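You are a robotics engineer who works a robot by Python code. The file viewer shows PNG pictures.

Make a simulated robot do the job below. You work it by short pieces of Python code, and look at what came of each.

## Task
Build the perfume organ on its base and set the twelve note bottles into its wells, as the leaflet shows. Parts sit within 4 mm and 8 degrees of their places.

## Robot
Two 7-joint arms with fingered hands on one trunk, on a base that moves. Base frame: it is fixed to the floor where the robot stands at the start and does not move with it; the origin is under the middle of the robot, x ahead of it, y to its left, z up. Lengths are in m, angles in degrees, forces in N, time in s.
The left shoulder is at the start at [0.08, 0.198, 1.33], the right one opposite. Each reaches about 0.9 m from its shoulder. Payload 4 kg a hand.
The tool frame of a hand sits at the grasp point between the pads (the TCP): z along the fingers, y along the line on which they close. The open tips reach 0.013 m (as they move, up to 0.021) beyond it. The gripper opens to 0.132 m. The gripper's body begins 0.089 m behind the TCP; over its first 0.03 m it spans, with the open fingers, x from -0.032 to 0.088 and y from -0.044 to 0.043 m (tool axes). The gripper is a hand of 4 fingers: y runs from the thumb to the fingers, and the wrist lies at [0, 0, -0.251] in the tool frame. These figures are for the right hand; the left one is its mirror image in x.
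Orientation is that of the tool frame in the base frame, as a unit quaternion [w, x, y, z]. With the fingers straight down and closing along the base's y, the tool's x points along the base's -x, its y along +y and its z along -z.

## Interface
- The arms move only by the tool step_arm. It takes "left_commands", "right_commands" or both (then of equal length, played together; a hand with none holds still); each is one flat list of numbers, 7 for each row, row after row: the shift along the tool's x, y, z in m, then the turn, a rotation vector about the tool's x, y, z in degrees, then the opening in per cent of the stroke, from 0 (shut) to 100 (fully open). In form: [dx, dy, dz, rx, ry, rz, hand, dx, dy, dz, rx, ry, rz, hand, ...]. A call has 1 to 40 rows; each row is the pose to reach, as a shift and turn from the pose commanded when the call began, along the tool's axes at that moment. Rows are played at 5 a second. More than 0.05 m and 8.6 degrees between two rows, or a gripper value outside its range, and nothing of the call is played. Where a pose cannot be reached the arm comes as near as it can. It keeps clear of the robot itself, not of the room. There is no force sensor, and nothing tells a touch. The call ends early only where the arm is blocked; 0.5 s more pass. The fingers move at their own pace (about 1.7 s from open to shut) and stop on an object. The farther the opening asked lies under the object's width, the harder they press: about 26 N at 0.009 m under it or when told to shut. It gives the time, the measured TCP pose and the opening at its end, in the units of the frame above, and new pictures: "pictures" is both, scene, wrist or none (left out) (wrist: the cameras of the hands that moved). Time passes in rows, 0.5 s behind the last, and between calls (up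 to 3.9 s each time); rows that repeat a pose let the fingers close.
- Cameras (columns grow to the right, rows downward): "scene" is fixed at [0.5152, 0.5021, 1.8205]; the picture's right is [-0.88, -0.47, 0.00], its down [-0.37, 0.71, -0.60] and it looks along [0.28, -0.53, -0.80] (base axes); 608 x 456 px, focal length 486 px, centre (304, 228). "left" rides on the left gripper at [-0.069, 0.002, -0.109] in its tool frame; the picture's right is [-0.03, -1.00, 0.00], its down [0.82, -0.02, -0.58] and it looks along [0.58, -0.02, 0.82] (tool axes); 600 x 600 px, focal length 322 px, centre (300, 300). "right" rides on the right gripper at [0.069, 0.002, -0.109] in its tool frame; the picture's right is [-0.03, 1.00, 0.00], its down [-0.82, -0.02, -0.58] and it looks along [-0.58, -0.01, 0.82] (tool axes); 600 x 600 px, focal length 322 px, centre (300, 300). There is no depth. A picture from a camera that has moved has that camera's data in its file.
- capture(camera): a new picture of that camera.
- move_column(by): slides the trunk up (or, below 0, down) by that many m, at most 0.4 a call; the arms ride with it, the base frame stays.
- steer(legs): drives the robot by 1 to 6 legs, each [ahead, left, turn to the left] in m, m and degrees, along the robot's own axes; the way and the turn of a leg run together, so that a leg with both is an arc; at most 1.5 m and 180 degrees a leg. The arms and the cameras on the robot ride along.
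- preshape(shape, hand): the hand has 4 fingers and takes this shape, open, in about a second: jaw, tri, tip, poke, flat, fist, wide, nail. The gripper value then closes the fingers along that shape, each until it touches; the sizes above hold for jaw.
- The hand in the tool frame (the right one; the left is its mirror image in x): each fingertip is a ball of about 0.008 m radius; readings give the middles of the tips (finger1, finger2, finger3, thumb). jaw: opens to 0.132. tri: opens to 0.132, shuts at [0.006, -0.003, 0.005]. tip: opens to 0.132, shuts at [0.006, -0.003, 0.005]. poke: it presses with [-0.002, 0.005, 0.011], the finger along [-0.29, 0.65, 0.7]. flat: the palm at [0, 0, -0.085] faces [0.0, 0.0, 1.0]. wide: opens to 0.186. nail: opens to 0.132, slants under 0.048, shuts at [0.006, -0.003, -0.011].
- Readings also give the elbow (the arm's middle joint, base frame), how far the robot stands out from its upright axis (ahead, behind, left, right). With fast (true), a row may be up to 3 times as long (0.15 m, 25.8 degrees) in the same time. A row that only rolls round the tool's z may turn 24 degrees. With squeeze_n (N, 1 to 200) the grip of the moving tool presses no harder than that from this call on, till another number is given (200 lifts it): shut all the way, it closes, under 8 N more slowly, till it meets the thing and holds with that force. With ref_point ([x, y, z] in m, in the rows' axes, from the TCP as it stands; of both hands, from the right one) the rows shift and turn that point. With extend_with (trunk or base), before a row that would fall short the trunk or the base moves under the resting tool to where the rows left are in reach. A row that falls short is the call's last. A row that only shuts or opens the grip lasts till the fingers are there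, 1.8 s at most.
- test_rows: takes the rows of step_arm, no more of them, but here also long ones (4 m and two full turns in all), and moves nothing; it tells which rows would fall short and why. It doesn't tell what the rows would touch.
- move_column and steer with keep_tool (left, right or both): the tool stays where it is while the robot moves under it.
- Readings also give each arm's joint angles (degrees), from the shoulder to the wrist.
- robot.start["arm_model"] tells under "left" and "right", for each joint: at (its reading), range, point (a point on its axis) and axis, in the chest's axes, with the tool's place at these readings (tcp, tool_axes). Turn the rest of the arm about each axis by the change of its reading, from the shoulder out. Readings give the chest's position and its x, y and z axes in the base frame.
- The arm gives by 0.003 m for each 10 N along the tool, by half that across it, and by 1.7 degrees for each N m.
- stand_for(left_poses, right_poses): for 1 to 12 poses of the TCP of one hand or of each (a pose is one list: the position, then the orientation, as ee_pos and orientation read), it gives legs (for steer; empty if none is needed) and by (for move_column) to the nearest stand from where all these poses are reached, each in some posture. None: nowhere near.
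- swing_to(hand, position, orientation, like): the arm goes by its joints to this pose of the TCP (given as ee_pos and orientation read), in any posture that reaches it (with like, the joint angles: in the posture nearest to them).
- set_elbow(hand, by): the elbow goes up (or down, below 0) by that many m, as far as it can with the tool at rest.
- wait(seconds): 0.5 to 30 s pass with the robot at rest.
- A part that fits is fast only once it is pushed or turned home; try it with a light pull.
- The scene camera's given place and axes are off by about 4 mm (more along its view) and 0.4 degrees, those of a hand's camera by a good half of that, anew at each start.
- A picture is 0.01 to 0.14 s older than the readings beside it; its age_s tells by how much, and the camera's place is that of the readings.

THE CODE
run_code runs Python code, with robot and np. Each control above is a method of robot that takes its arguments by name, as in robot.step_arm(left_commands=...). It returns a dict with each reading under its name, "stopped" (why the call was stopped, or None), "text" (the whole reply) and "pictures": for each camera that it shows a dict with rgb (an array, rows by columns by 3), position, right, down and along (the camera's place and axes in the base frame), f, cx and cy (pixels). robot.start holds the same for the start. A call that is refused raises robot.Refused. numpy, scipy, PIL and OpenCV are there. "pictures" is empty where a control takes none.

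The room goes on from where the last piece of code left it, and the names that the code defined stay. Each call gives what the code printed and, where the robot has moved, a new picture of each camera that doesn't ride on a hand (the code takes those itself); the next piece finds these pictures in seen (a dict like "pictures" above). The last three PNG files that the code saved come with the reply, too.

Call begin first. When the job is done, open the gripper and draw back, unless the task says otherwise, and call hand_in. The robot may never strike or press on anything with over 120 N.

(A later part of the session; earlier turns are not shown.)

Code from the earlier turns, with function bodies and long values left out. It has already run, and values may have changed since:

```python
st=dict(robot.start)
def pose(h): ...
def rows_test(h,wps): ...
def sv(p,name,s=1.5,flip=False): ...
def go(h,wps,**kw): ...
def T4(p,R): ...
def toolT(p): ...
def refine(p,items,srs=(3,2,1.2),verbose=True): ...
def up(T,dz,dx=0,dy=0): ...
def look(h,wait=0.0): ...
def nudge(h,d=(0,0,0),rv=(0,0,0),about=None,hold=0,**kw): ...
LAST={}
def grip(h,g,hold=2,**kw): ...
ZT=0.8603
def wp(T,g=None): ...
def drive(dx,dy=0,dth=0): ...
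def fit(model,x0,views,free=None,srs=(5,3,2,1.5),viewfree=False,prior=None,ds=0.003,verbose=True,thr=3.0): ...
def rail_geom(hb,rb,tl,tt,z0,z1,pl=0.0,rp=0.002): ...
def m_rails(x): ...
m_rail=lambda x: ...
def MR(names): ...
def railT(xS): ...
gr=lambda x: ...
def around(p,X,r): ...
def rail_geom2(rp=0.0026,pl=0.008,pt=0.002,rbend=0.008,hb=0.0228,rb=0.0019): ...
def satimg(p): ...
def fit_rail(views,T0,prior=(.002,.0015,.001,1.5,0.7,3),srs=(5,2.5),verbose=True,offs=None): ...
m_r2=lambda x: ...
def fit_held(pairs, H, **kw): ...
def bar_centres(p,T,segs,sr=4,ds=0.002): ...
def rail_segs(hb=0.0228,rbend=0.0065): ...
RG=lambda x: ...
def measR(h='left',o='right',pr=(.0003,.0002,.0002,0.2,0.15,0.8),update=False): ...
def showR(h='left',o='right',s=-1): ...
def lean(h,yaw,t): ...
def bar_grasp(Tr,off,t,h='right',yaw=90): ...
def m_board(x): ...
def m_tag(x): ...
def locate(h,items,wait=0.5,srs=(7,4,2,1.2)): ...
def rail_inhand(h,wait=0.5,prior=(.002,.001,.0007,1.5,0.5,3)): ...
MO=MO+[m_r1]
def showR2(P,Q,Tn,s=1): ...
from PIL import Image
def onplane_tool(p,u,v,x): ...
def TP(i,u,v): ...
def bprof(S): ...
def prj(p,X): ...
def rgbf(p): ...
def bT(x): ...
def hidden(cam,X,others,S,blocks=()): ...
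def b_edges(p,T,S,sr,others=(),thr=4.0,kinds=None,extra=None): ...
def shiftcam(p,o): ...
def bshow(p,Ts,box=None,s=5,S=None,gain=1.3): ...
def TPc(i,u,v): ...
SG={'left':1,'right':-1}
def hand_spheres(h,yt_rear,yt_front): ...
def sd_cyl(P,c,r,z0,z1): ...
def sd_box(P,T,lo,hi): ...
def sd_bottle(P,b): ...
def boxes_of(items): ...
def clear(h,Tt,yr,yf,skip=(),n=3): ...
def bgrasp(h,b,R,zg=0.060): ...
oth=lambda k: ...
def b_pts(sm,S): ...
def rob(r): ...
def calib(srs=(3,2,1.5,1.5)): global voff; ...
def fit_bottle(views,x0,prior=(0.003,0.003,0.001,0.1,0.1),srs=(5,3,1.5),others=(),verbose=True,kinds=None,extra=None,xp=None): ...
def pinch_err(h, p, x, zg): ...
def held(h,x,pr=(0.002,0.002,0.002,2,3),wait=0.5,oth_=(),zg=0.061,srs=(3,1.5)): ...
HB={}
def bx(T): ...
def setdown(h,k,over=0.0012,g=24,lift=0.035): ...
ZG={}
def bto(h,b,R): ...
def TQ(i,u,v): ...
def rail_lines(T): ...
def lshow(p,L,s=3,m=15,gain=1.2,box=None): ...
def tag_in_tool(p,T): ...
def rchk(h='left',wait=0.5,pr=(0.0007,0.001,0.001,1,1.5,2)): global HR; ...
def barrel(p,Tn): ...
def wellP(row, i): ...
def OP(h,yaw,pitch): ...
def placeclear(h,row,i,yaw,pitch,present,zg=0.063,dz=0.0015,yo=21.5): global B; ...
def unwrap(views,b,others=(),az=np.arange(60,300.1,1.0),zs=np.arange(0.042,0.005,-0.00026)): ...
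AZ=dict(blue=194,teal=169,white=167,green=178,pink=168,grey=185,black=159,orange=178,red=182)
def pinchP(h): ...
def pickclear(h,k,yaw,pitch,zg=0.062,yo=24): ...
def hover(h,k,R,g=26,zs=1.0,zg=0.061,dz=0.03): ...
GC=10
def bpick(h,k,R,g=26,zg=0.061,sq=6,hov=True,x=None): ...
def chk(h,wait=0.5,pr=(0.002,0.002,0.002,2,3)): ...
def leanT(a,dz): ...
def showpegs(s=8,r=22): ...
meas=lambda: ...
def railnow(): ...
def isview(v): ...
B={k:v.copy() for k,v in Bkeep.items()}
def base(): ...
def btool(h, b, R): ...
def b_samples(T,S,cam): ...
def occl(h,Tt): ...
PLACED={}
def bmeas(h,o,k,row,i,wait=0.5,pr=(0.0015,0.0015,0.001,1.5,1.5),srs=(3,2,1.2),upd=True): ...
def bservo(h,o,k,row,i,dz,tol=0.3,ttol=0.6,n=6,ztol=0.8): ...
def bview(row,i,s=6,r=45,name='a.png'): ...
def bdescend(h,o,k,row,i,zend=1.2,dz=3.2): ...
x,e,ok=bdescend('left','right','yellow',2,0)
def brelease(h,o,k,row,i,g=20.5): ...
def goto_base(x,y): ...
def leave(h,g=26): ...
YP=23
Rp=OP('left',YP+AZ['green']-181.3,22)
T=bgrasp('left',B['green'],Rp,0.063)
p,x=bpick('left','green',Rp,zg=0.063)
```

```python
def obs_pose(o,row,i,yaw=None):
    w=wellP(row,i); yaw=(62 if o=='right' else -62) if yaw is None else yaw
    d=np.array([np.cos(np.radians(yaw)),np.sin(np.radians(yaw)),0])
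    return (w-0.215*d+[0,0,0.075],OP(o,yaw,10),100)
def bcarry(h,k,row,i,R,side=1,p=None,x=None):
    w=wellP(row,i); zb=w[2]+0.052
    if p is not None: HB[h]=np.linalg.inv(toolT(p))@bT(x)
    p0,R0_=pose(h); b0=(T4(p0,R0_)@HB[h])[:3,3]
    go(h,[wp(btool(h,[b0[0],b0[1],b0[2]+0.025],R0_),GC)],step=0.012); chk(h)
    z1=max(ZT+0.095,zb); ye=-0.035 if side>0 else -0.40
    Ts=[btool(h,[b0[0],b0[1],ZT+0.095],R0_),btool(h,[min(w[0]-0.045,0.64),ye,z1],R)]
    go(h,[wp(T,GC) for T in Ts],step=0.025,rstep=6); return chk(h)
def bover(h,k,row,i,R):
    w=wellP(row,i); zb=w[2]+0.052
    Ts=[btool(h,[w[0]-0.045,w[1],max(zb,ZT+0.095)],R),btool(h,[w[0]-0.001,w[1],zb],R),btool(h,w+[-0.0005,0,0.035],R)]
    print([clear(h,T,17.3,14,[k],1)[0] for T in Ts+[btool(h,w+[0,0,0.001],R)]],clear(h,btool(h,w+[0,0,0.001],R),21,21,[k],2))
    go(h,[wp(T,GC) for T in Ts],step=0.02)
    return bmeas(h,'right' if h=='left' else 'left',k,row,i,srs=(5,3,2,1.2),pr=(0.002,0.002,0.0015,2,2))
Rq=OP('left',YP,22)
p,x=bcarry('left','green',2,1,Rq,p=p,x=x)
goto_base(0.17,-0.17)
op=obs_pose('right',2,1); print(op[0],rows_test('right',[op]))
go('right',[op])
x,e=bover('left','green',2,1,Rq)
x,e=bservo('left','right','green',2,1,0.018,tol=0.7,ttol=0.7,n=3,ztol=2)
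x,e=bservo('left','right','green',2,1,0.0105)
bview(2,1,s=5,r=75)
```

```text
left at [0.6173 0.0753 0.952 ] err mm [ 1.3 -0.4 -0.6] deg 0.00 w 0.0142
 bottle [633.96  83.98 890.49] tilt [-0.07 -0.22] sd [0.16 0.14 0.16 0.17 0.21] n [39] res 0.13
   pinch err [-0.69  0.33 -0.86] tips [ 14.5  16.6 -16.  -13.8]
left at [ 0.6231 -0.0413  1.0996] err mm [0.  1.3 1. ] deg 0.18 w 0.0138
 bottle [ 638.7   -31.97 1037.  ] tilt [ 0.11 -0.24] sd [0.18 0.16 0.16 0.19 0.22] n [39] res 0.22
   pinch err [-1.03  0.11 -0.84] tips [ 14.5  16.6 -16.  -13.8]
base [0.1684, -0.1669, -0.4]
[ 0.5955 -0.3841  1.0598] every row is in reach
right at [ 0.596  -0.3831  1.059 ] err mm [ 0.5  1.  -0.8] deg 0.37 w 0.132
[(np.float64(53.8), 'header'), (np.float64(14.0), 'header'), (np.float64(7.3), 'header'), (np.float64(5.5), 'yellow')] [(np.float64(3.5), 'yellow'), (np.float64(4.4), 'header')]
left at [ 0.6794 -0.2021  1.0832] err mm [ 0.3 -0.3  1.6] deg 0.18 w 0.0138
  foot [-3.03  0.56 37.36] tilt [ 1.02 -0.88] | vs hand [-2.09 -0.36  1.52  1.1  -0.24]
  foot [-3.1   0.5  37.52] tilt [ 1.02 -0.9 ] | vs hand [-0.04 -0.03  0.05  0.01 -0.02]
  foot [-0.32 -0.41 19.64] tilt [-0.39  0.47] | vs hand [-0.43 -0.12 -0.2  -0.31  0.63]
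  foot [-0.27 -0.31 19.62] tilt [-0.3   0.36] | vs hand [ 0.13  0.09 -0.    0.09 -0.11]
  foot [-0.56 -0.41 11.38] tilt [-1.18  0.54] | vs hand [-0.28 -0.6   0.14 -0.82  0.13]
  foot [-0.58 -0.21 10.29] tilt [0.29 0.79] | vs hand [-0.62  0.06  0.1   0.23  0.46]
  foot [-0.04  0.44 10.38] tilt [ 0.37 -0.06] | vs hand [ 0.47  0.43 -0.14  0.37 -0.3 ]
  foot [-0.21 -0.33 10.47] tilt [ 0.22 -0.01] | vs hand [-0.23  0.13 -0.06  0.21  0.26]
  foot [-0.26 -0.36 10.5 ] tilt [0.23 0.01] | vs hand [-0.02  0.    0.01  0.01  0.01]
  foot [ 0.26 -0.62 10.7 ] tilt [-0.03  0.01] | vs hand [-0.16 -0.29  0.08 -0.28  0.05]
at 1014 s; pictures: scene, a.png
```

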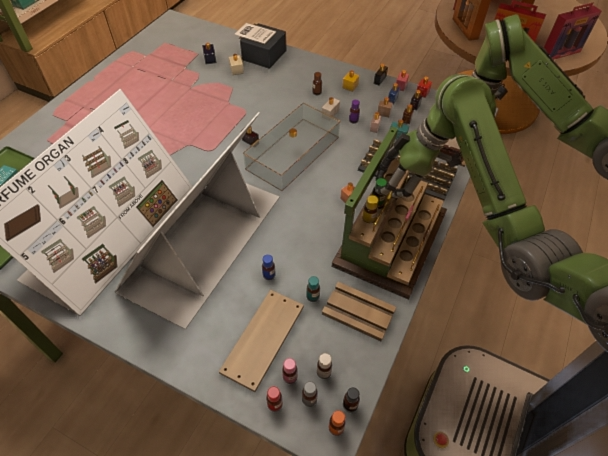

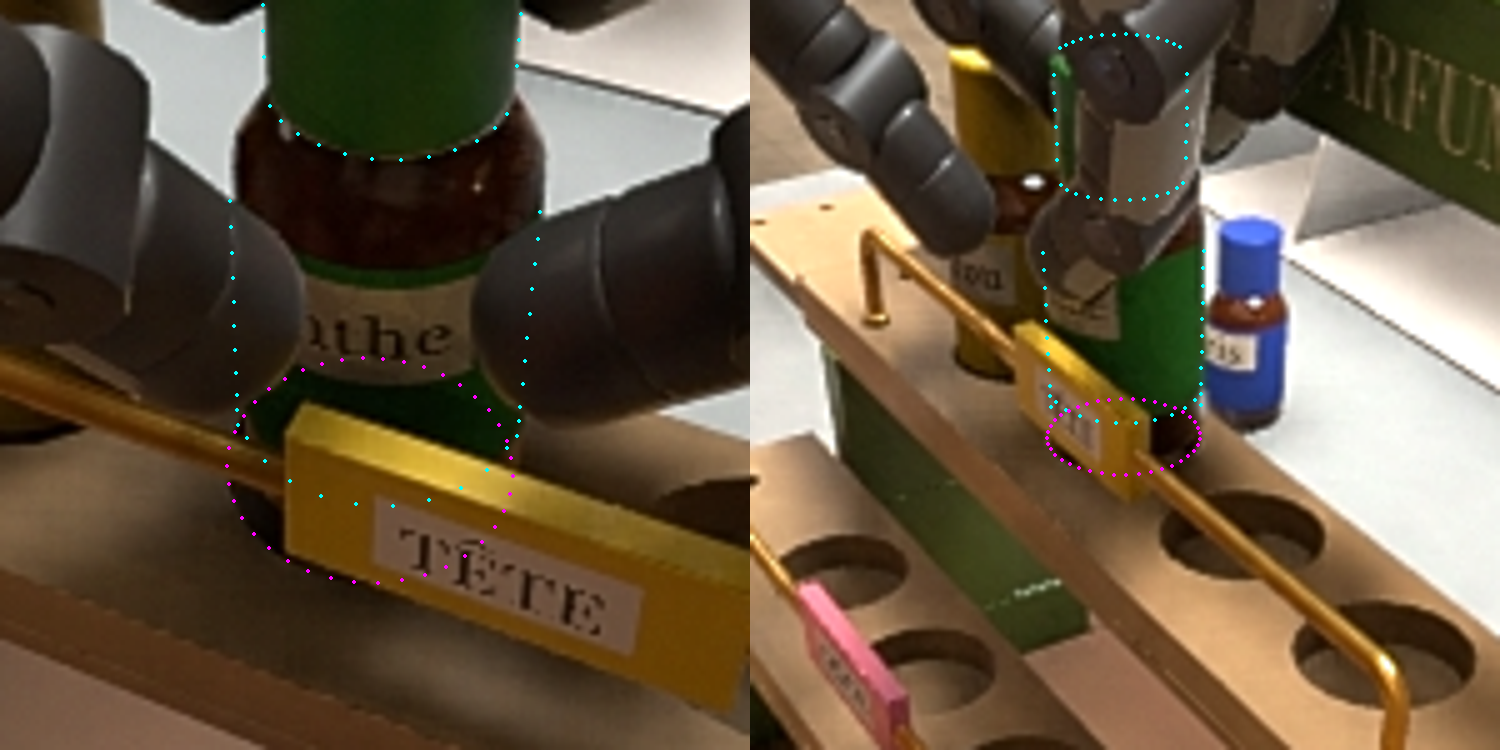

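```python
def obs_pose(o,row,i,yaw=None):
    w=wellP(row,i); yaw=(84 if o=='right' else -84) if yaw is None else yaw
    d=np.array([np.cos(np.radians(yaw)),np.sin(np.radians(yaw)),0]); q=w-0.19*d+[0,0,0.075]
    if o=='right': q[1]=min(q[1],-0.405)
    else: q[1]=max(q[1],-0.03)
    return (q,OP(o,yaw,12),100)
op=obs_pose('right',2,1); print(op[0],clear('right',T4(op[0],op[1]),74,74))
wps=[((0.62,-0.42,1.06),OP('right',75,10),100),op]; print(rows_test('right',wps))
go('right',wps)
x,e=bmeas('left','right','green',2,1,srs=(5,3,2,1.2))
x,e=bmeas('left','right','green',2,1)
bview(2,1,s=5,r=75)
```

```text
[ 0.6766 -0.405   1.0598] [(np.float64(43.1), 'header'), (np.float64(53.2), 'm_panel'), (np.float64(79.9), 'shelf')]
every row is in reach
right at [ 0.6779 -0.4047  1.0587] err mm [ 1.3  0.3 -1.1] deg 0.17 w 0.132
  foot [ 1.24 -0.34 11.21] tilt [-0.05 -1.01] | vs hand [ 0.79 -0.02  0.16 -0.02 -1.03]
  foot [ 1.04 -0.39 11.31] tilt [-0.09 -0.95] | vs hand [-0.06 -0.03 -0.03 -0.03  0.08]
at 1017 s; pictures: scene, a.png
```

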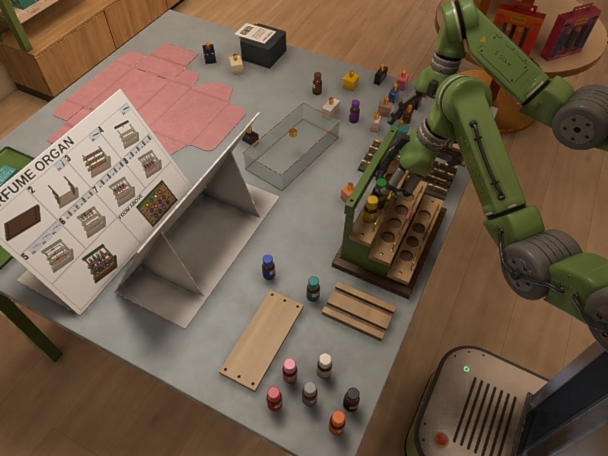

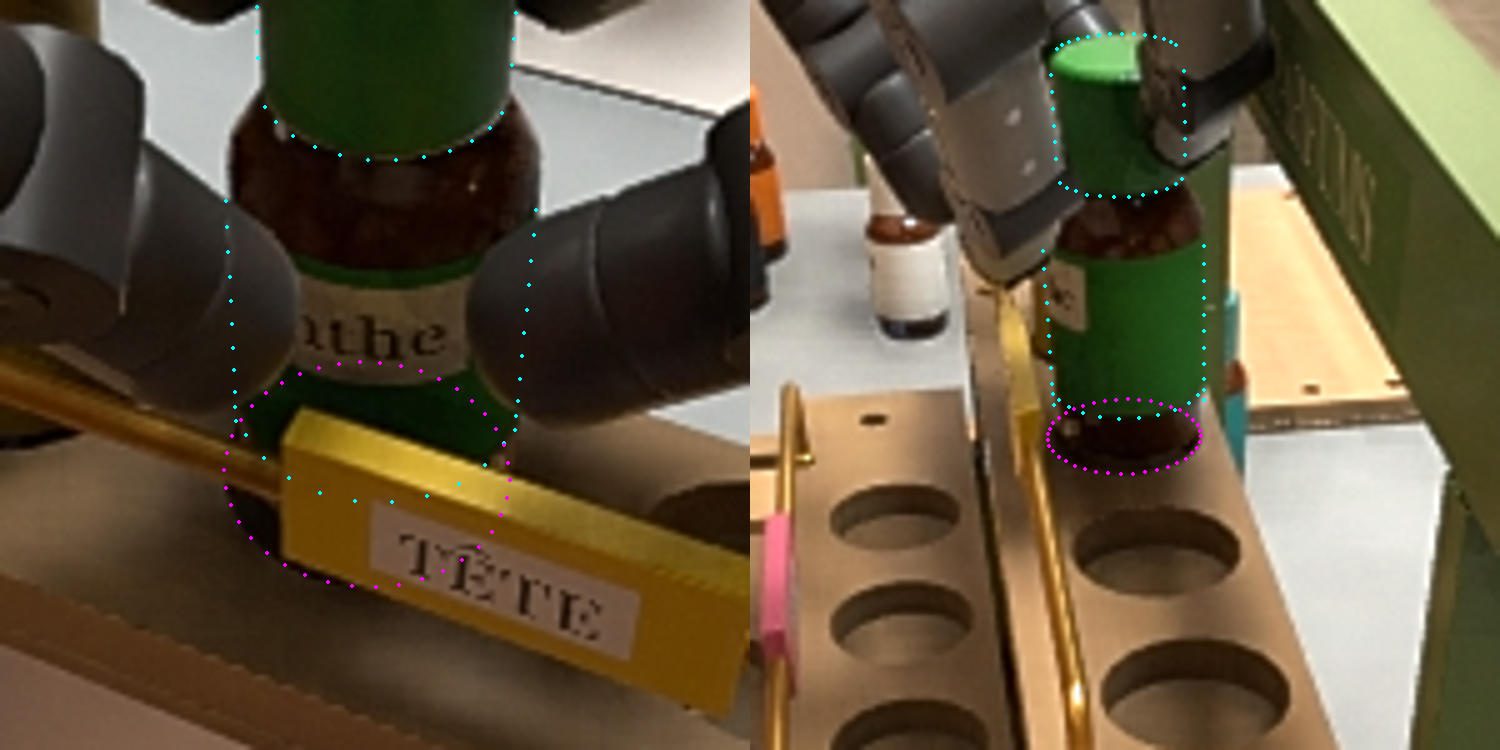

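```python
PRT=(0.0012,0.0012,0.001,0.08,0.15)
def bservo(h,o,k,row,i,dz,tol=0.35,ttol=0.9,n=6,ztol=0.9,pr=None):
    for it in range(n+1):
        x,e=bmeas(h,o,k,row,i,pr=pr or PRT); e=e-[0,0,dz*1000]
        if (np.hypot(*e[:2])<tol and abs(e[2])<ztol and np.abs(x[3:]).max()<ttol) or it==n: break
        rv=-np.r_[x[3:],0]*(np.abs(np.r_[x[3:],0])>0.5)*0.9
        nudge(h,-e/1000*(0.95 if np.abs(e).max()>1.5 else 0.7),rv=tuple(rv),about=x[:3],step=0.008)
    return x,e
def bdescend(h,o,k,row,i,zend=1.2,dz=3.2):
    H0=HB[h].copy(); x=LAST['x']; e=(x[:3]-wellP(row,i))*1000
    for it in range(8):
        if e[2]<zend+0.9: break
        d=min(dz,e[2]-zend); nudge(h,(-e[0]*0.0005,-e[1]*0.0005,-d/1000),step=0.002)
        x,e=bmeas(h,o,k,row,i,pr=(0.001,0.001,0.001,0.2,0.5))
        Tt=toolT(LAST['P']); sl=(bx(Tt@HB[h])-bx(Tt@H0))*[1e3,1e3,1e3,1,1]
        if sl[2]>1.3 or np.abs(sl[3:]).max()>2.5 or np.abs(e[:2]).max()>1.8: print('  !! slip',sl.round(2)); return x,e,False
    return x,e,True
nudge('left',(-0.001,0,0.028),step=0.01)
x,e=bmeas('left','right','green',2,1); x,e=bmeas('left','right','green',2,1)
bview(2,1,s=4,r=95,name='b.png')
x,e=bservo('left','right','green',2,1,0.016,tol=0.9,n=3,ztol=2)
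x,e=bservo('left','right','green',2,1,0.0105)
bview(2,1,s=5,r=75)
```

```text
foot [-0.32 -0.6  39.81] tilt [ 0.26 -1.52] | vs hand [ 0.23  0.07  0.29  0.4  -0.52]
  foot [-0.12 -0.64 39.81] tilt [ 0.31 -1.59] | vs hand [ 0.14  0.03 -0.01  0.05 -0.08]
  foot [-0.14 -0.67 39.77] tilt [ 0.3 -1.6] | vs hand [-0.01 -0.03  0.02 -0.01 -0.01]
  foot [ 0.46  0.45 16.82] tilt [ 0.41 -0.26] | vs hand [ 0.13  0.13 -0.24 -0.06 -0.05]
  foot [ 0.23  0.34 17.  ] tilt [ 0.44 -0.18] | vs hand [-0.27 -0.04  0.16  0.03  0.08]
  foot [ 0.43  1.67 10.65] tilt [ 0.54 -0.04] | vs hand [ 0.36  0.06 -0.4   0.01  0.18]
  foot [ 0.11 -1.22 10.91] tilt [ 0.09 -0.09] | vs hand [-0.44  0.02  0.24  0.    0.1 ]
  foot [-0.45 -0.05 10.05] tilt [0.13 0.04] | vs hand [-0.2   0.02  0.14  0.03  0.08]
  foot [-0.43 -0.06 10.05] tilt [0.13 0.08] | vs hand [ 0.02 -0.02 -0.05 -0.    0.04]
  foot [ 0.39 -0.1  10.99] tilt [0.06 0.05] | vs hand [ 0.07  0.03 -0.1  -0.03  0.02]
  foot [ 0.34 -0.14 10.97] tilt [0.02 0.08] | vs hand [-0.05 -0.06  0.01 -0.04  0.04]
at 1028 s; pictures: scene, b.png, a.png
```

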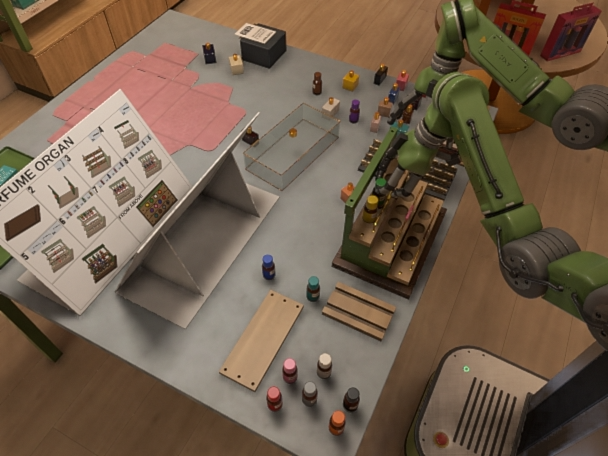

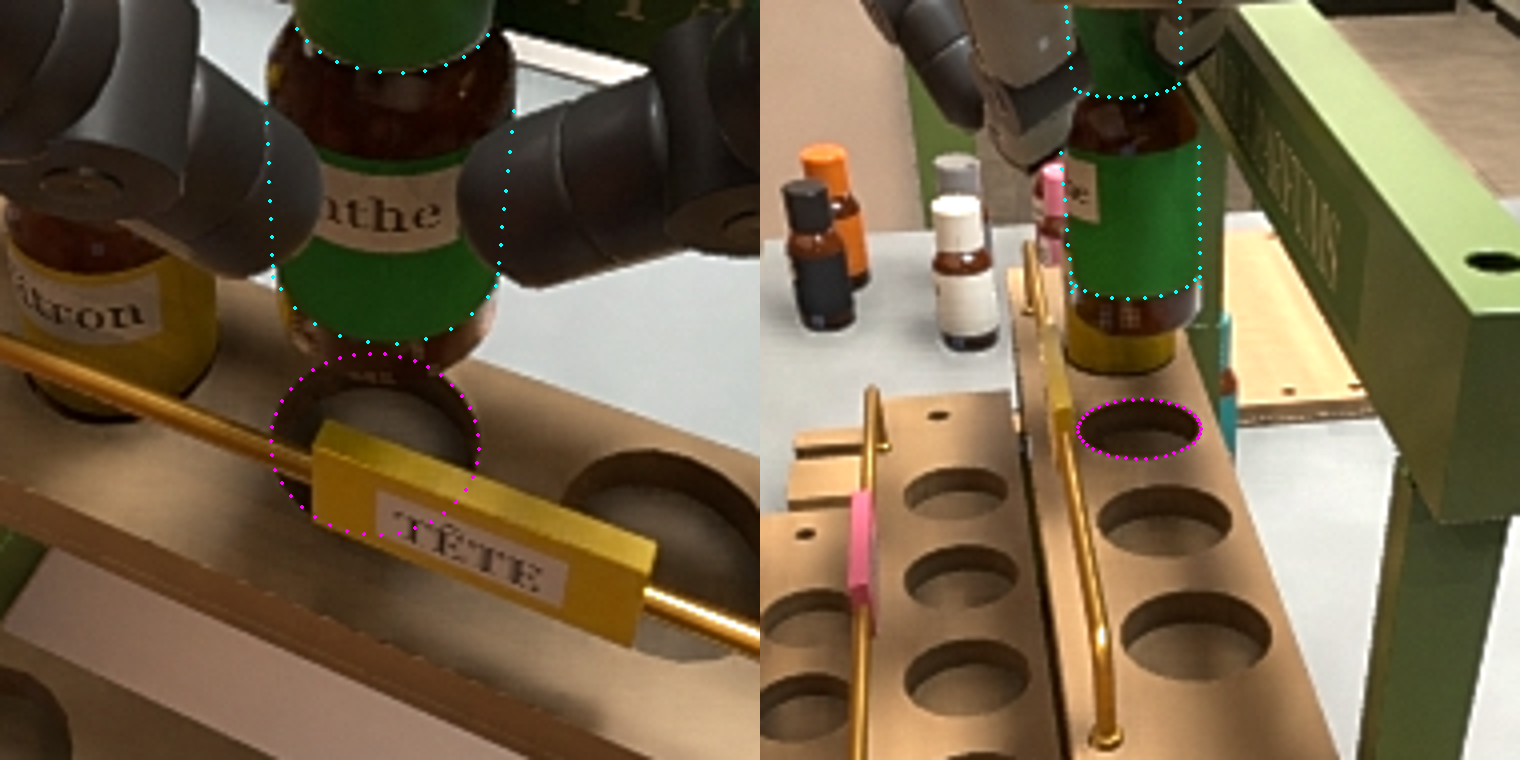

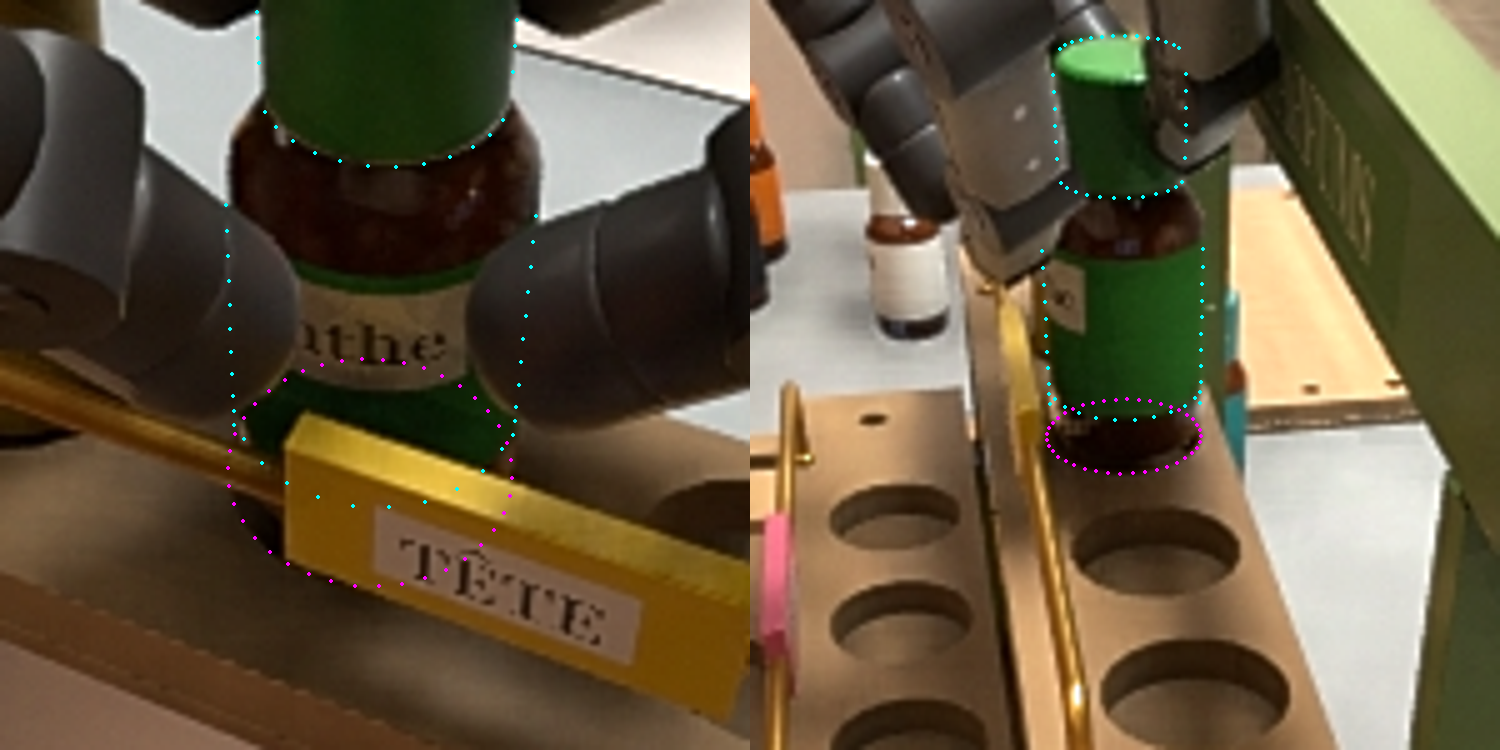

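```python
x,e,ok=bdescend('left','right','green',2,1); print(ok)
if ok: x=brelease('left','right','green',2,1)
bview(2,1,s=5,r=75)
```

```text
foot [-0.58 -0.28  7.05] tilt [0.   0.45] | vs hand [-0.25  0.05 -0.22 -0.06  0.35]
  foot [-0.46  0.05  4.09] tilt [-0.06  0.6 ] | vs hand [ 0.09  0.03 -0.13 -0.01  0.12]
  foot [0.18 0.08 0.42] tilt [-0.23  0.99] | vs hand [-0.05 -0.09 -0.27 -0.15  0.4 ]
True
grip 0.0268 [[-0.0179, 0.0221, 0.0054], [0.0177, 0.0157, 0.0032], [0.018, -0.0158, 0.0031], [-0.0172, -0.0206, 0.0055]]
 bottle [ 695.96 -194.75  984.54] tilt [-0.24  0.79] sd [0.22 0.14 0.11 0.18 0.28] n [50, 31] res 0.34
SEATED green [-0.52 -0.51 -0.25] tilt [-0.24  0.79]
at 1036 s; pictures: scene, a.png
```

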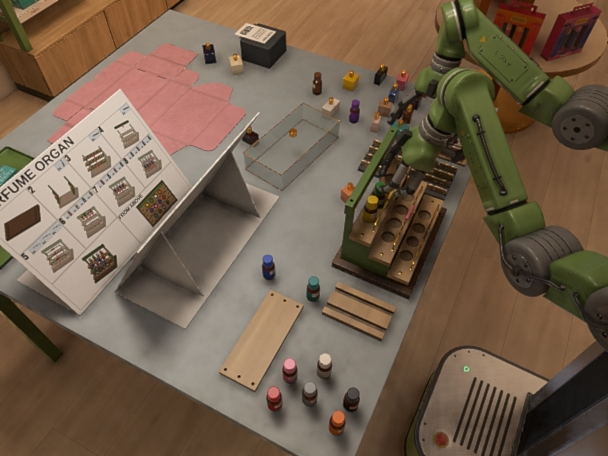

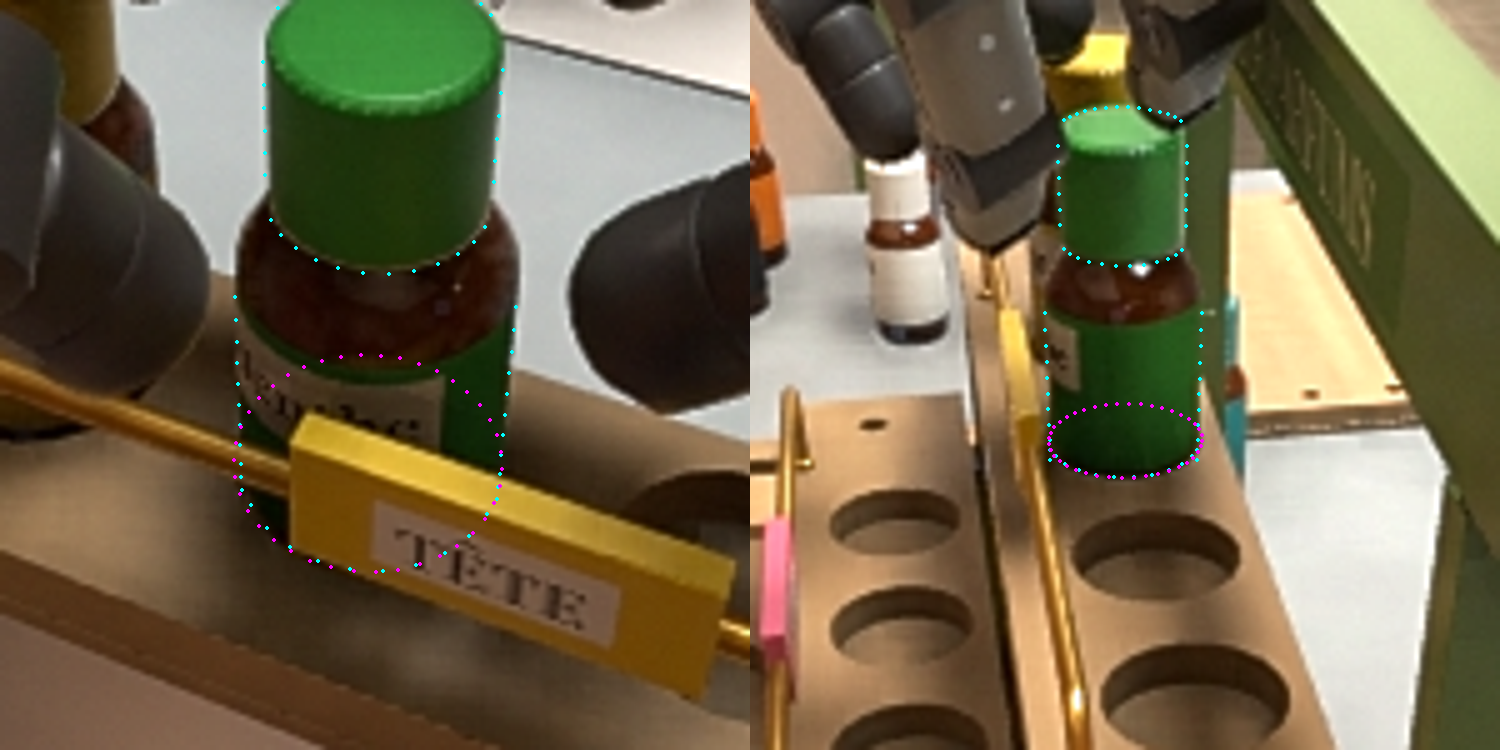

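```python
r=robot.wait(seconds=0.5); print(r['left_fingertips'],r['left_grip_width']); print(LAST['P']['tips'])
sv(LAST['P'],'a.png',1.5,True)
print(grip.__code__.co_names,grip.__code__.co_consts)
```

```text
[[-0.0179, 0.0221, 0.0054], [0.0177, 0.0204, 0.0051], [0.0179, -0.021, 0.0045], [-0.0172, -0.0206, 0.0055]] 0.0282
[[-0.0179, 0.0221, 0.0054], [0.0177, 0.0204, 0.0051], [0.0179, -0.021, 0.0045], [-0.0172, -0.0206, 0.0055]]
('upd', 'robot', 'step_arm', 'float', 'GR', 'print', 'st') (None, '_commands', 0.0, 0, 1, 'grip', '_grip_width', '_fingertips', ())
at 1036 s; pictures: scene, a.png
```

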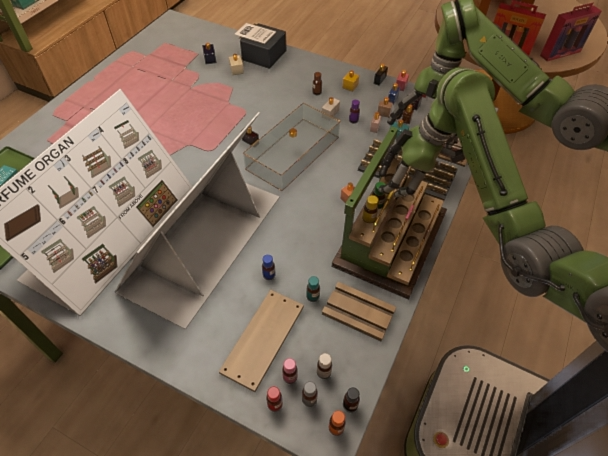

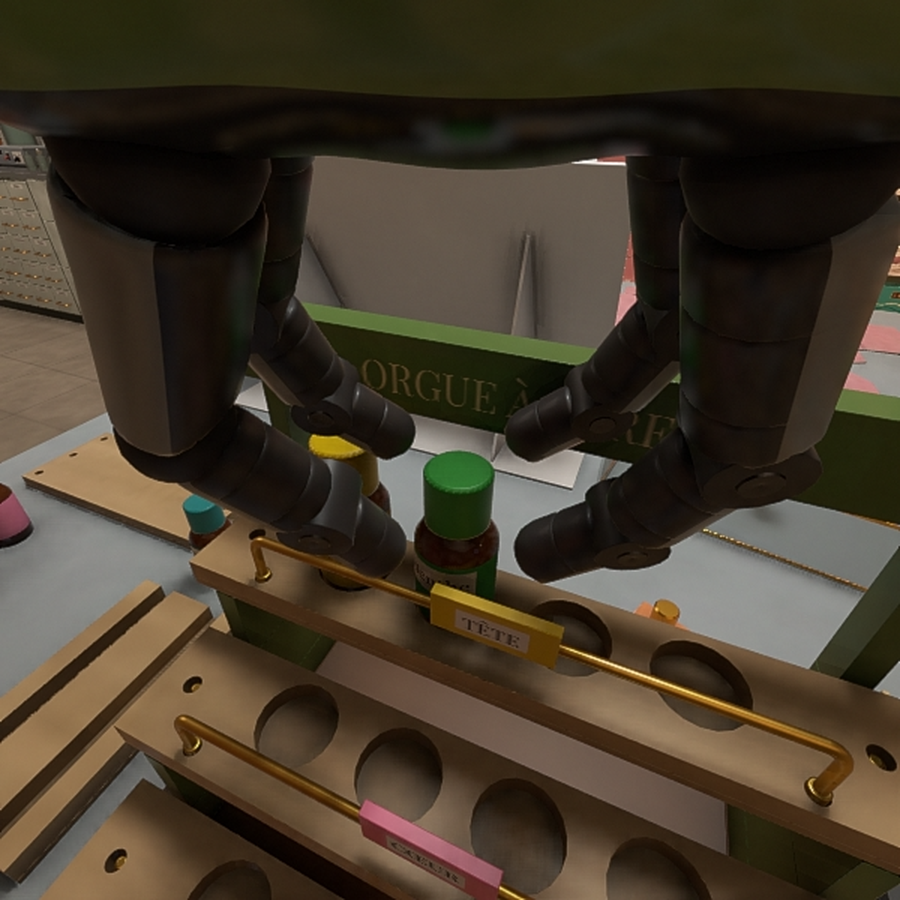

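```python
leave('left')
P=refine(look('left',0.5),MO,srs=(3,2,1.2),verbose=False)
W=Image.new('RGB',(980,584))
for j,k in enumerate(['yellow','green']):
    W.paste(unwrap([P],PLACED[k]),(490*j,0)); W.paste(unwrap([LAST['Q'] if k=='green' else LAST['P']],PLACED[k]),(490*j,292))
W.save('a.png'); sv(P,'b.png',1.5,True)
```

```text
left at [ 0.628  -0.2026  1.0975] err mm [0.  0.8 1.7] deg 0.00 w 0.0354
at 1038 s; pictures: scene, a.png, b.png
```

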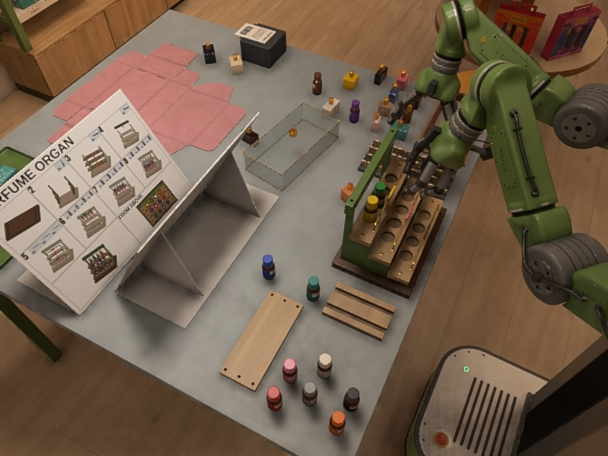

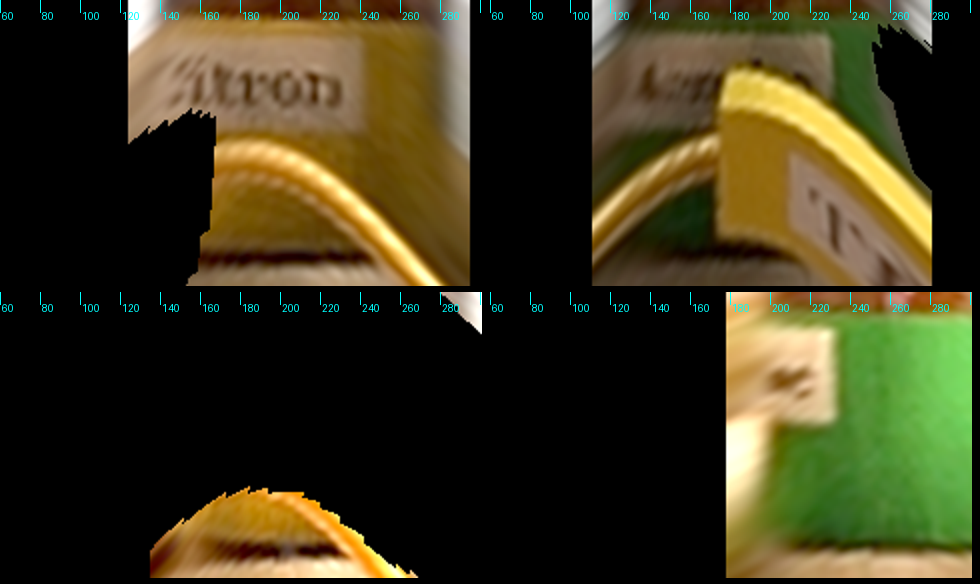

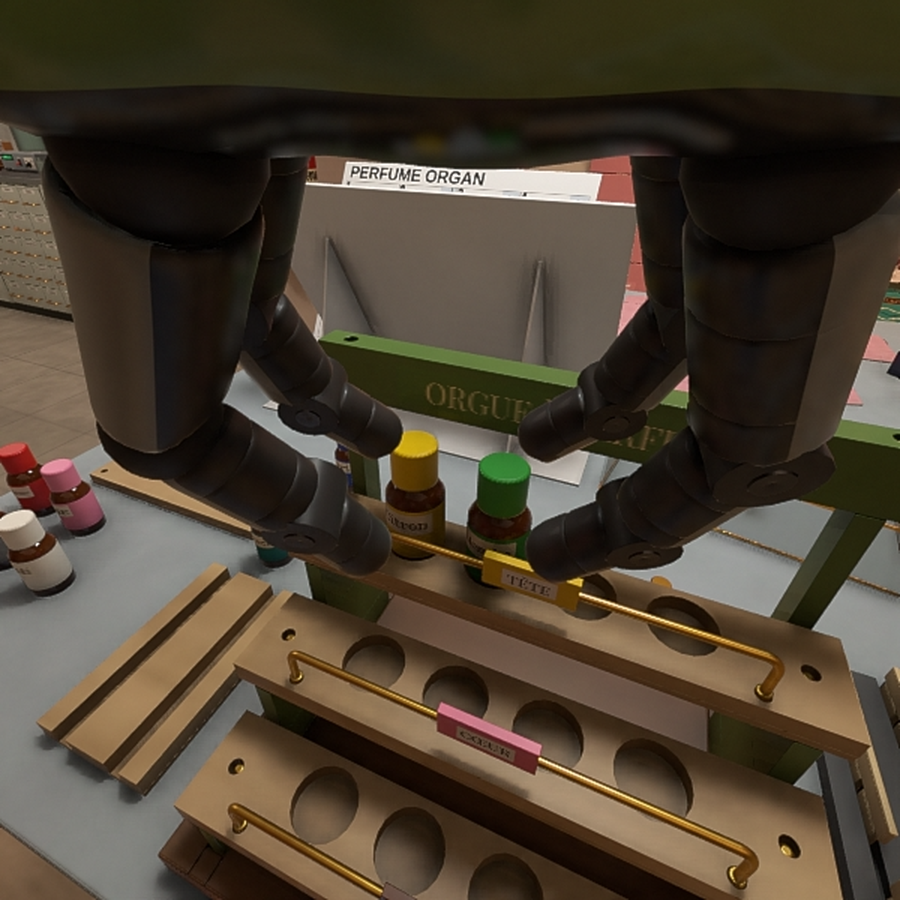

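```python
def pairw(h):
    tp=np.array(st[h+'_fingertips']); m=np.sign(tp[:,0])==np.sign(pinchP(h)[0]); return np.abs(tp[m,1]).mean()*1000
def opengrip(h,g):
    for it in range(5):
        grip(h,g,hold=4)
        if pairw(h)>8+g*0.66-1.4: return
    raise Exception('fingers do not open')
def brelease(h,o,k,row,i,g=20.5):
    opengrip(h,g)
    x=LAST['x']; R=pose(h)[1]; f=R.apply([-SG[h],0,0]); f[2]=0; f/=np.linalg.norm(f)
    nudge(h,(0,0,0.006),step=0.003); nudge(h,tuple(f*0.006+[0,0,0.014]),step=0.006)
    P=refine(look(h,0.5),MO,srs=(3,2,1.2),verbose=False); Q=refine(look(o),MO,srs=(3,2,1.2),verbose=False)
    w=wellP(row,i); x=fit_bottle([P,Q],np.r_[w,0,0],prior=(0.001,0.001,0.003,3,3),srs=(5,2.5,1.2),others=[B[j] for j in PLACED if j!=k],extra=occl(h,toolT(P)))
    print('SEATED',k,((x[:3]-w)*1000).round(2),'tilt',x[3:].round(2)); LAST.update(P=P,Q=Q,x=x)
    B[k]=np.r_[w,0,0]; PLACED[k]=x
    W=Image.new('RGB',(980,292)); W.paste(unwrap([P],x),(0,0)); W.paste(unwrap([Q],x),(490,0)); W.save('c.png')
    return x
for yaw in(14,17,20,24,27,30):
    print(yaw,[(pt,clear('left',bgrasp('left',B['green'],OP('left',yaw,pt),0.064),21.5,21.5,['green'],1)[0]) for pt in(22,26)])
```

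```text
14 [(22, (np.float64(-1.0), 'yellow')), (26, (np.float64(-0.7), 'yellow'))]
17 [(22, (np.float64(0.2), 'yellow')), (26, (np.float64(0.5), 'yellow'))]
20 [(22, (np.float64(1.5), 'yellow')), (26, (np.float64(1.9), 'yellow'))]
24 [(22, (np.float64(3.4), 'yellow')), (26, (np.float64(3.5), 'tag2'))]
27 [(22, (np.float64(1.9), 'header')), (26, (np.float64(2.8), 'header'))]
30 [(22, (np.float64(0.0), 'header')), (26, (np.float64(0.9), 'header'))]
at 1038 s; pictures: none, as the robot has not moved
```

```python
def regrip_turn(h,o,k,row,i,y0,y1,pitch=25,zg=0.064,g=20.5):
    R=OP(h,y0,pitch); x=PLACED[k].copy(); x[3:]=0; Tg=bgrasp(h,x,R,zg)
    T1=up(Tg,0.02); f=R.apply([-SG[h],0,0]); f[2]=0; f/=np.linalg.norm(f); T0=up(Tg,0.03); T0[:3,3]+=f*0.012
    go(h,[wp(T0,g),wp(T1,g)],step=0.02,hold=2)
    for dz in(0.02,0.012,0.006,0.0,0.0,0.0):
        P=refine(look(h,0.5),MO,srs=(4,2,1.2),verbose=False); e=pinch_err(h,P,x,zg)+[0,0,dz*1000]; print('   to',dz,e.round(2))
        if dz==0 and np.abs(e).max()<0.6: break
        nudge(h,e/1000*0.9,step=0.004)
    P=refine(look(h,0.5),MO,srs=(4,2,1.2),verbose=False); HB[h]=np.linalg.inv(toolT(P))@bT(x); ZG[h]=zg
    grip(h,GC,hold=6,squeeze_n=6)
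    nudge(h,(0,0,0.0012)); x,e=bmeas(h,o,k,row,i,pr=(0.001,0.001,0.001,0.5,0.5))
    nudge(h,(-e[0]*0.0005,-e[1]*0.0005,0),rv=(0,0,y1-y0),about=x[:3],rstep=2); x,e=bmeas(h,o,k,row,i,pr=(0.001,0.001,0.001,0.5,0.5))
    nudge(h,(-e[0]*0.0005,-e[1]*0.0005,-max(0,e[2]-0.4)/1000)); x,e=bmeas(h,o,k,row,i,pr=(0.001,0.001,0.001,0.5,0.5))
    return brelease(h,o,k,row,i)
x=regrip_turn('left','right','green',2,1,19,28)
bview(2,1,s=5,r=75)
```

```text
left at [ 0.6776 -0.1993  1.0643] err mm [-0.9  1.4 -1.2] deg 0.20 w 0.0257
   to 0.02 [-0.09 -1.58  1.63]
   to 0.012 [-0.22 -0.02 -7.75]
   to 0.006 [-0.1   0.39 -6.33]
   to 0.0 [ 0.51  0.17 -6.65]
   to 0.0 [-0.79  0.34 -0.46]
   to 0.0 [-0.12  0.17 -0.59]
grip 0.0179 [[-0.0187, 0.0092, 0.0019], [0.0185, 0.0184, 0.0043], [0.0187, -0.0176, 0.0046], [-0.0183, -0.0099, 0.0022]]
  foot [-1.5  -0.37  1.33] tilt [-0.87  1.05] | vs hand [-0.37 -0.63  0.56 -0.83  0.97]
  foot [-0.36 -1.9   0.91] tilt [-2.11  0.88] | vs hand [ 0.36 -0.6  -0.28 -0.85  0.  ]
  foot [-0.17 -1.72  0.94] tilt [-2.64  1.03] | vs hand [-0.13 -0.54  0.02 -0.52  0.12]
grip 0.0263 [[-0.0178, 0.021, 0.004], [0.0183, 0.0228, 0.0049], [0.0175, -0.0208, 0.0046], [-0.0177, -0.0206, 0.0054]]
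 bottle [ 695.92 -193.86  984.57] tilt [-0.43  1.03] sd [0.2  0.15 0.09 0.19 0.25] n [49, 32] res 0.26
SEATED green [-0.56  0.38 -0.22] tilt [-0.43  1.03]
at 1061 s; pictures: scene, c.png, a.png
```

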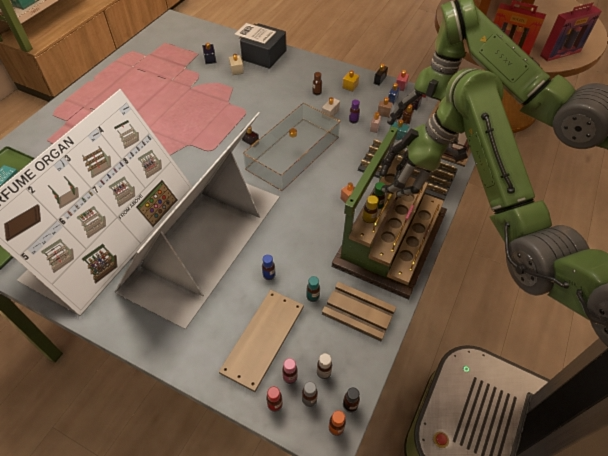

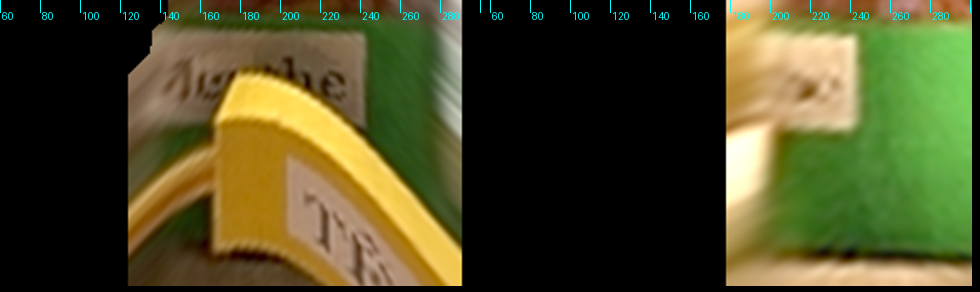

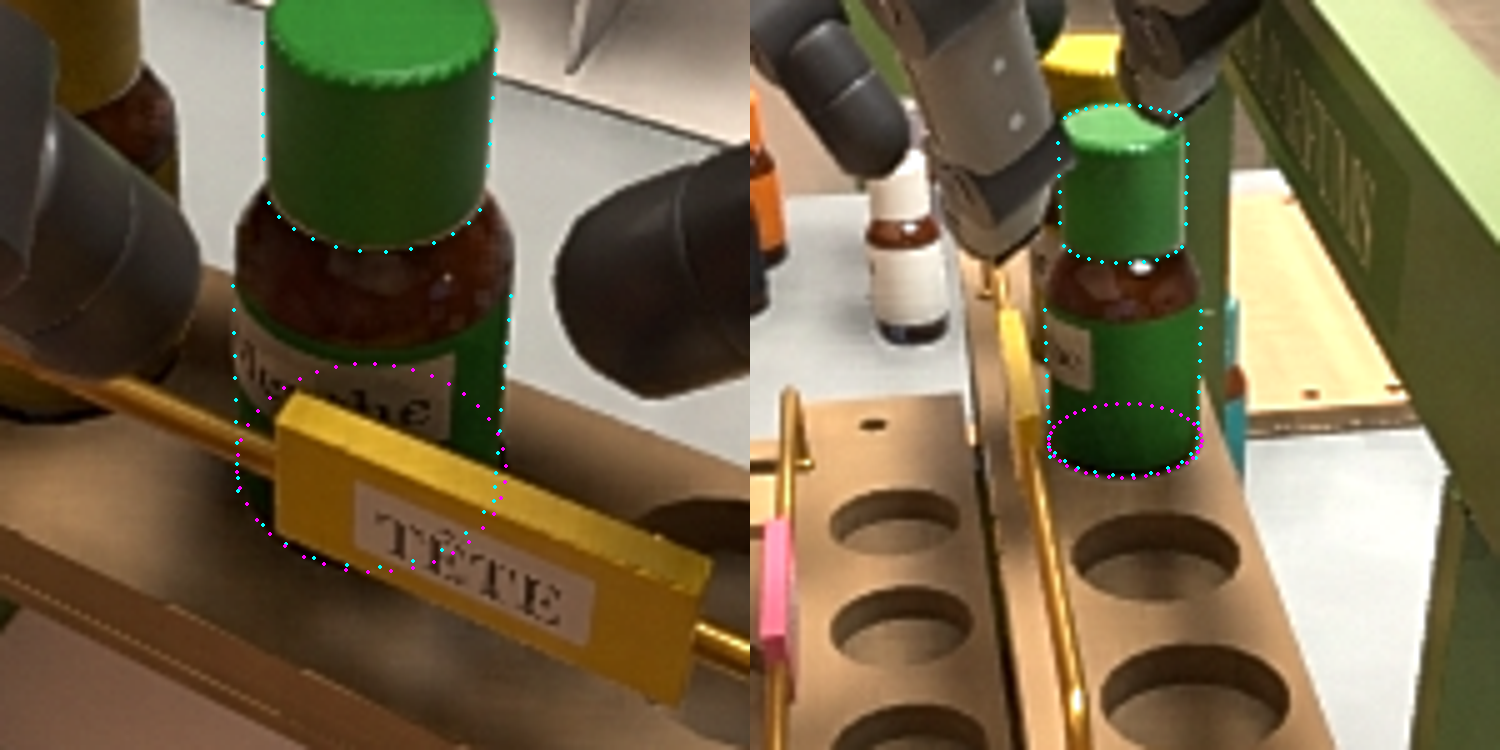

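```python
leave('left')
go('left',[((0.62,-0.03,1.07),OP('left',15,22),26)])
for k,yp in[('white',23),('orange',23),('pink',0),('blue',23),('red',23),('teal',0),('grey',23),('black',23)]:
    T=bgrasp('left',B[k],OP('left',yp+AZ[k]-181.3,22),0.063)
    print(k,rows_test('left',[wp(up(T,0.09),26),wp(T,26)])[:200])
```

```text
left at [ 0.6243 -0.2067  1.0982] err mm [0.  0.4 1.9] deg 0.27 w 0.0338
left at [ 0.6205 -0.0291  1.0693] err mm [ 0.5  0.9 -0.7] deg 0.28 w 0.034
white every row is in reach
orange every row is in reach
pink every row is in reach
blue every row is in reach
red every row is in reach
teal every row is in reach
grey every row is in reach
black every row is in reach
at 1064 s; pictures: scene
```

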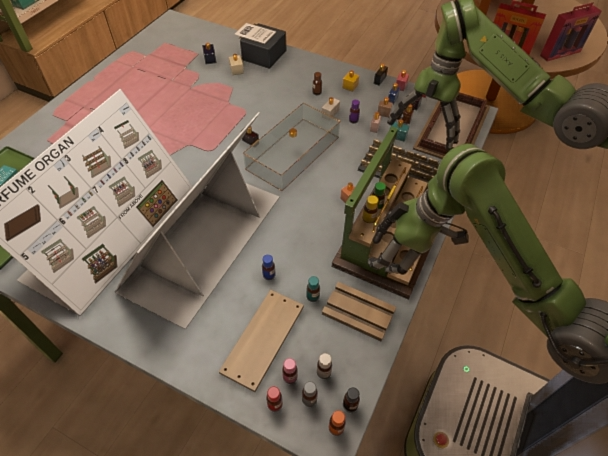

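```python
def fetch(h,o,k,row,i,yp,g=25,pitch=22,side=1,pick=True):
    Rp=OP(h,yp+AZ[k]-181.3,pitch); Rq=OP(h,yp,pitch)
    p,x=bpick(h,k,Rp,zg=0.063,g=g)
    p,x=bcarry(h,k,row,i,Rq,side=side,p=p,x=x)
    return bring(h,o,k,row,i,Rq)
def bring(h,o,k,row,i,Rq):
    op=obs_pose(o,row,i)
    if np.linalg.norm(pose(o)[0]-op[0])>0.008: go(o,[op])
    x,e=bover(h,k,row,i,Rq); x,e=bmeas(h,o,k,row,i)
    x,e=bservo(h,o,k,row,i,0.016,tol=0.9,n=3,ztol=2)
    x,e=bservo(h,o,k,row,i,0.0105)
    bview(row,i,s=5,r=75); return x,e
x,e=fetch('left','right','white',2,2,23)
```

```text
clearance [(5.9, 'black'), (8.6, 'grey'), (7.8, 'black')]
left at [0.628  0.1554 0.9517] err mm [ 1.1 -0.3  0.5] deg 0.36 w 0.0326
 bottle [645.37 159.04 859.81] tilt [0.02 0.  ] sd [0.16 0.06 0.17 0.07 0.09] n [70] res 0.22
left at [0.6263 0.1567 0.9215] err mm [-0.7  0.5 -1.2] deg 0.23 w 0.0326
   centring [ 0.96 -0.64 -0.56]
   centring [-0.14 -0.17 -0.31]
grip 0.0159 [[-0.0175, 0.0088, 0.0018], [0.0184, 0.0173, 0.0044], [0.018, -0.016, 0.0058], [-0.0185, -0.01, 0.0031]]
 bottle [645.5  158.54 865.09] tilt [ 0.38 -0.46] sd [0.16 0.21 0.15 0.23 0.21] n [37] res 0.12
   pinch err [-0.28 -0.31  0.06] tips [  8.8  17.3 -16.  -10. ]
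left at [0.6264 0.1551 0.9512] err mm [-1.9 -0.7  0.4] deg 0.16 w 0.0159
 bottle [646.07 158.97 891.54] tilt [ 0.7  -0.38] sd [0.18 0.24 0.15 0.26 0.22] n [37] res 0.12
   pinch err [-0.23 -0.36  0.03] tips [  8.8  17.3 -16.  -10. ]
left at [ 0.6241 -0.0437  1.0982] err mm [ 1.5 -1.3  0.6] deg 0.41 w 0.0159
 bottle [ 640.37  -34.71 1040.55] tilt [ 0.63 -0.43] sd [0.2  0.23 0.15 0.26 0.24] n [36] res 0.13
   pinch err [-0.21 -0.41  0.07] tips [  8.8  17.3 -16.  -10. ]
right at [ 0.6772 -0.4256  1.0585] err mm [-0.3  1.6 -1.3] deg 0.16 w 0.132
[(np.float64(54.2), 'header'), (np.float64(13.8), 'header'), (np.float64(7.9), 'header'), (np.float64(5.3), 'green')] [(np.float64(3.4), 'green'), (np.float64(5.0), 'header')]
left at [ 0.6829 -0.2464  1.0798] err mm [ 3.5 -0.8 -0.8] deg 0.31 w 0.0159
  foot [ 1.91  0.9  35.06] tilt [ 1.37 -1.71] | vs hand [-0.45 -0.01  1.13  0.7  -0.96]
  foot [ 1.89  0.92 35.  ] tilt [ 1.33 -1.76] | vs hand [ 0.12 -0.01 -0.06 -0.04 -0.05]
  foot [ 1.92  0.88 35.01] tilt [ 1.33 -1.77] | vs hand [-0.02 -0.02  0.03 -0.   -0.01]
  foot [-0.1   0.06 16.28] tilt [ 0.   -0.12] | vs hand [ 0.52  0.25 -0.41 -0.03 -0.05]
  foot [-0.11  0.   16.32] tilt [-0.02 -0.16] | vs hand [ 0.01 -0.02  0.01 -0.02 -0.03]
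  foot [-0.21 -0.23 11.13] tilt [-0.01 -0.05] | vs hand [-0.19 -0.04  0.07 -0.01  0.08]
at 1089 s; pictures: scene, a.png
```

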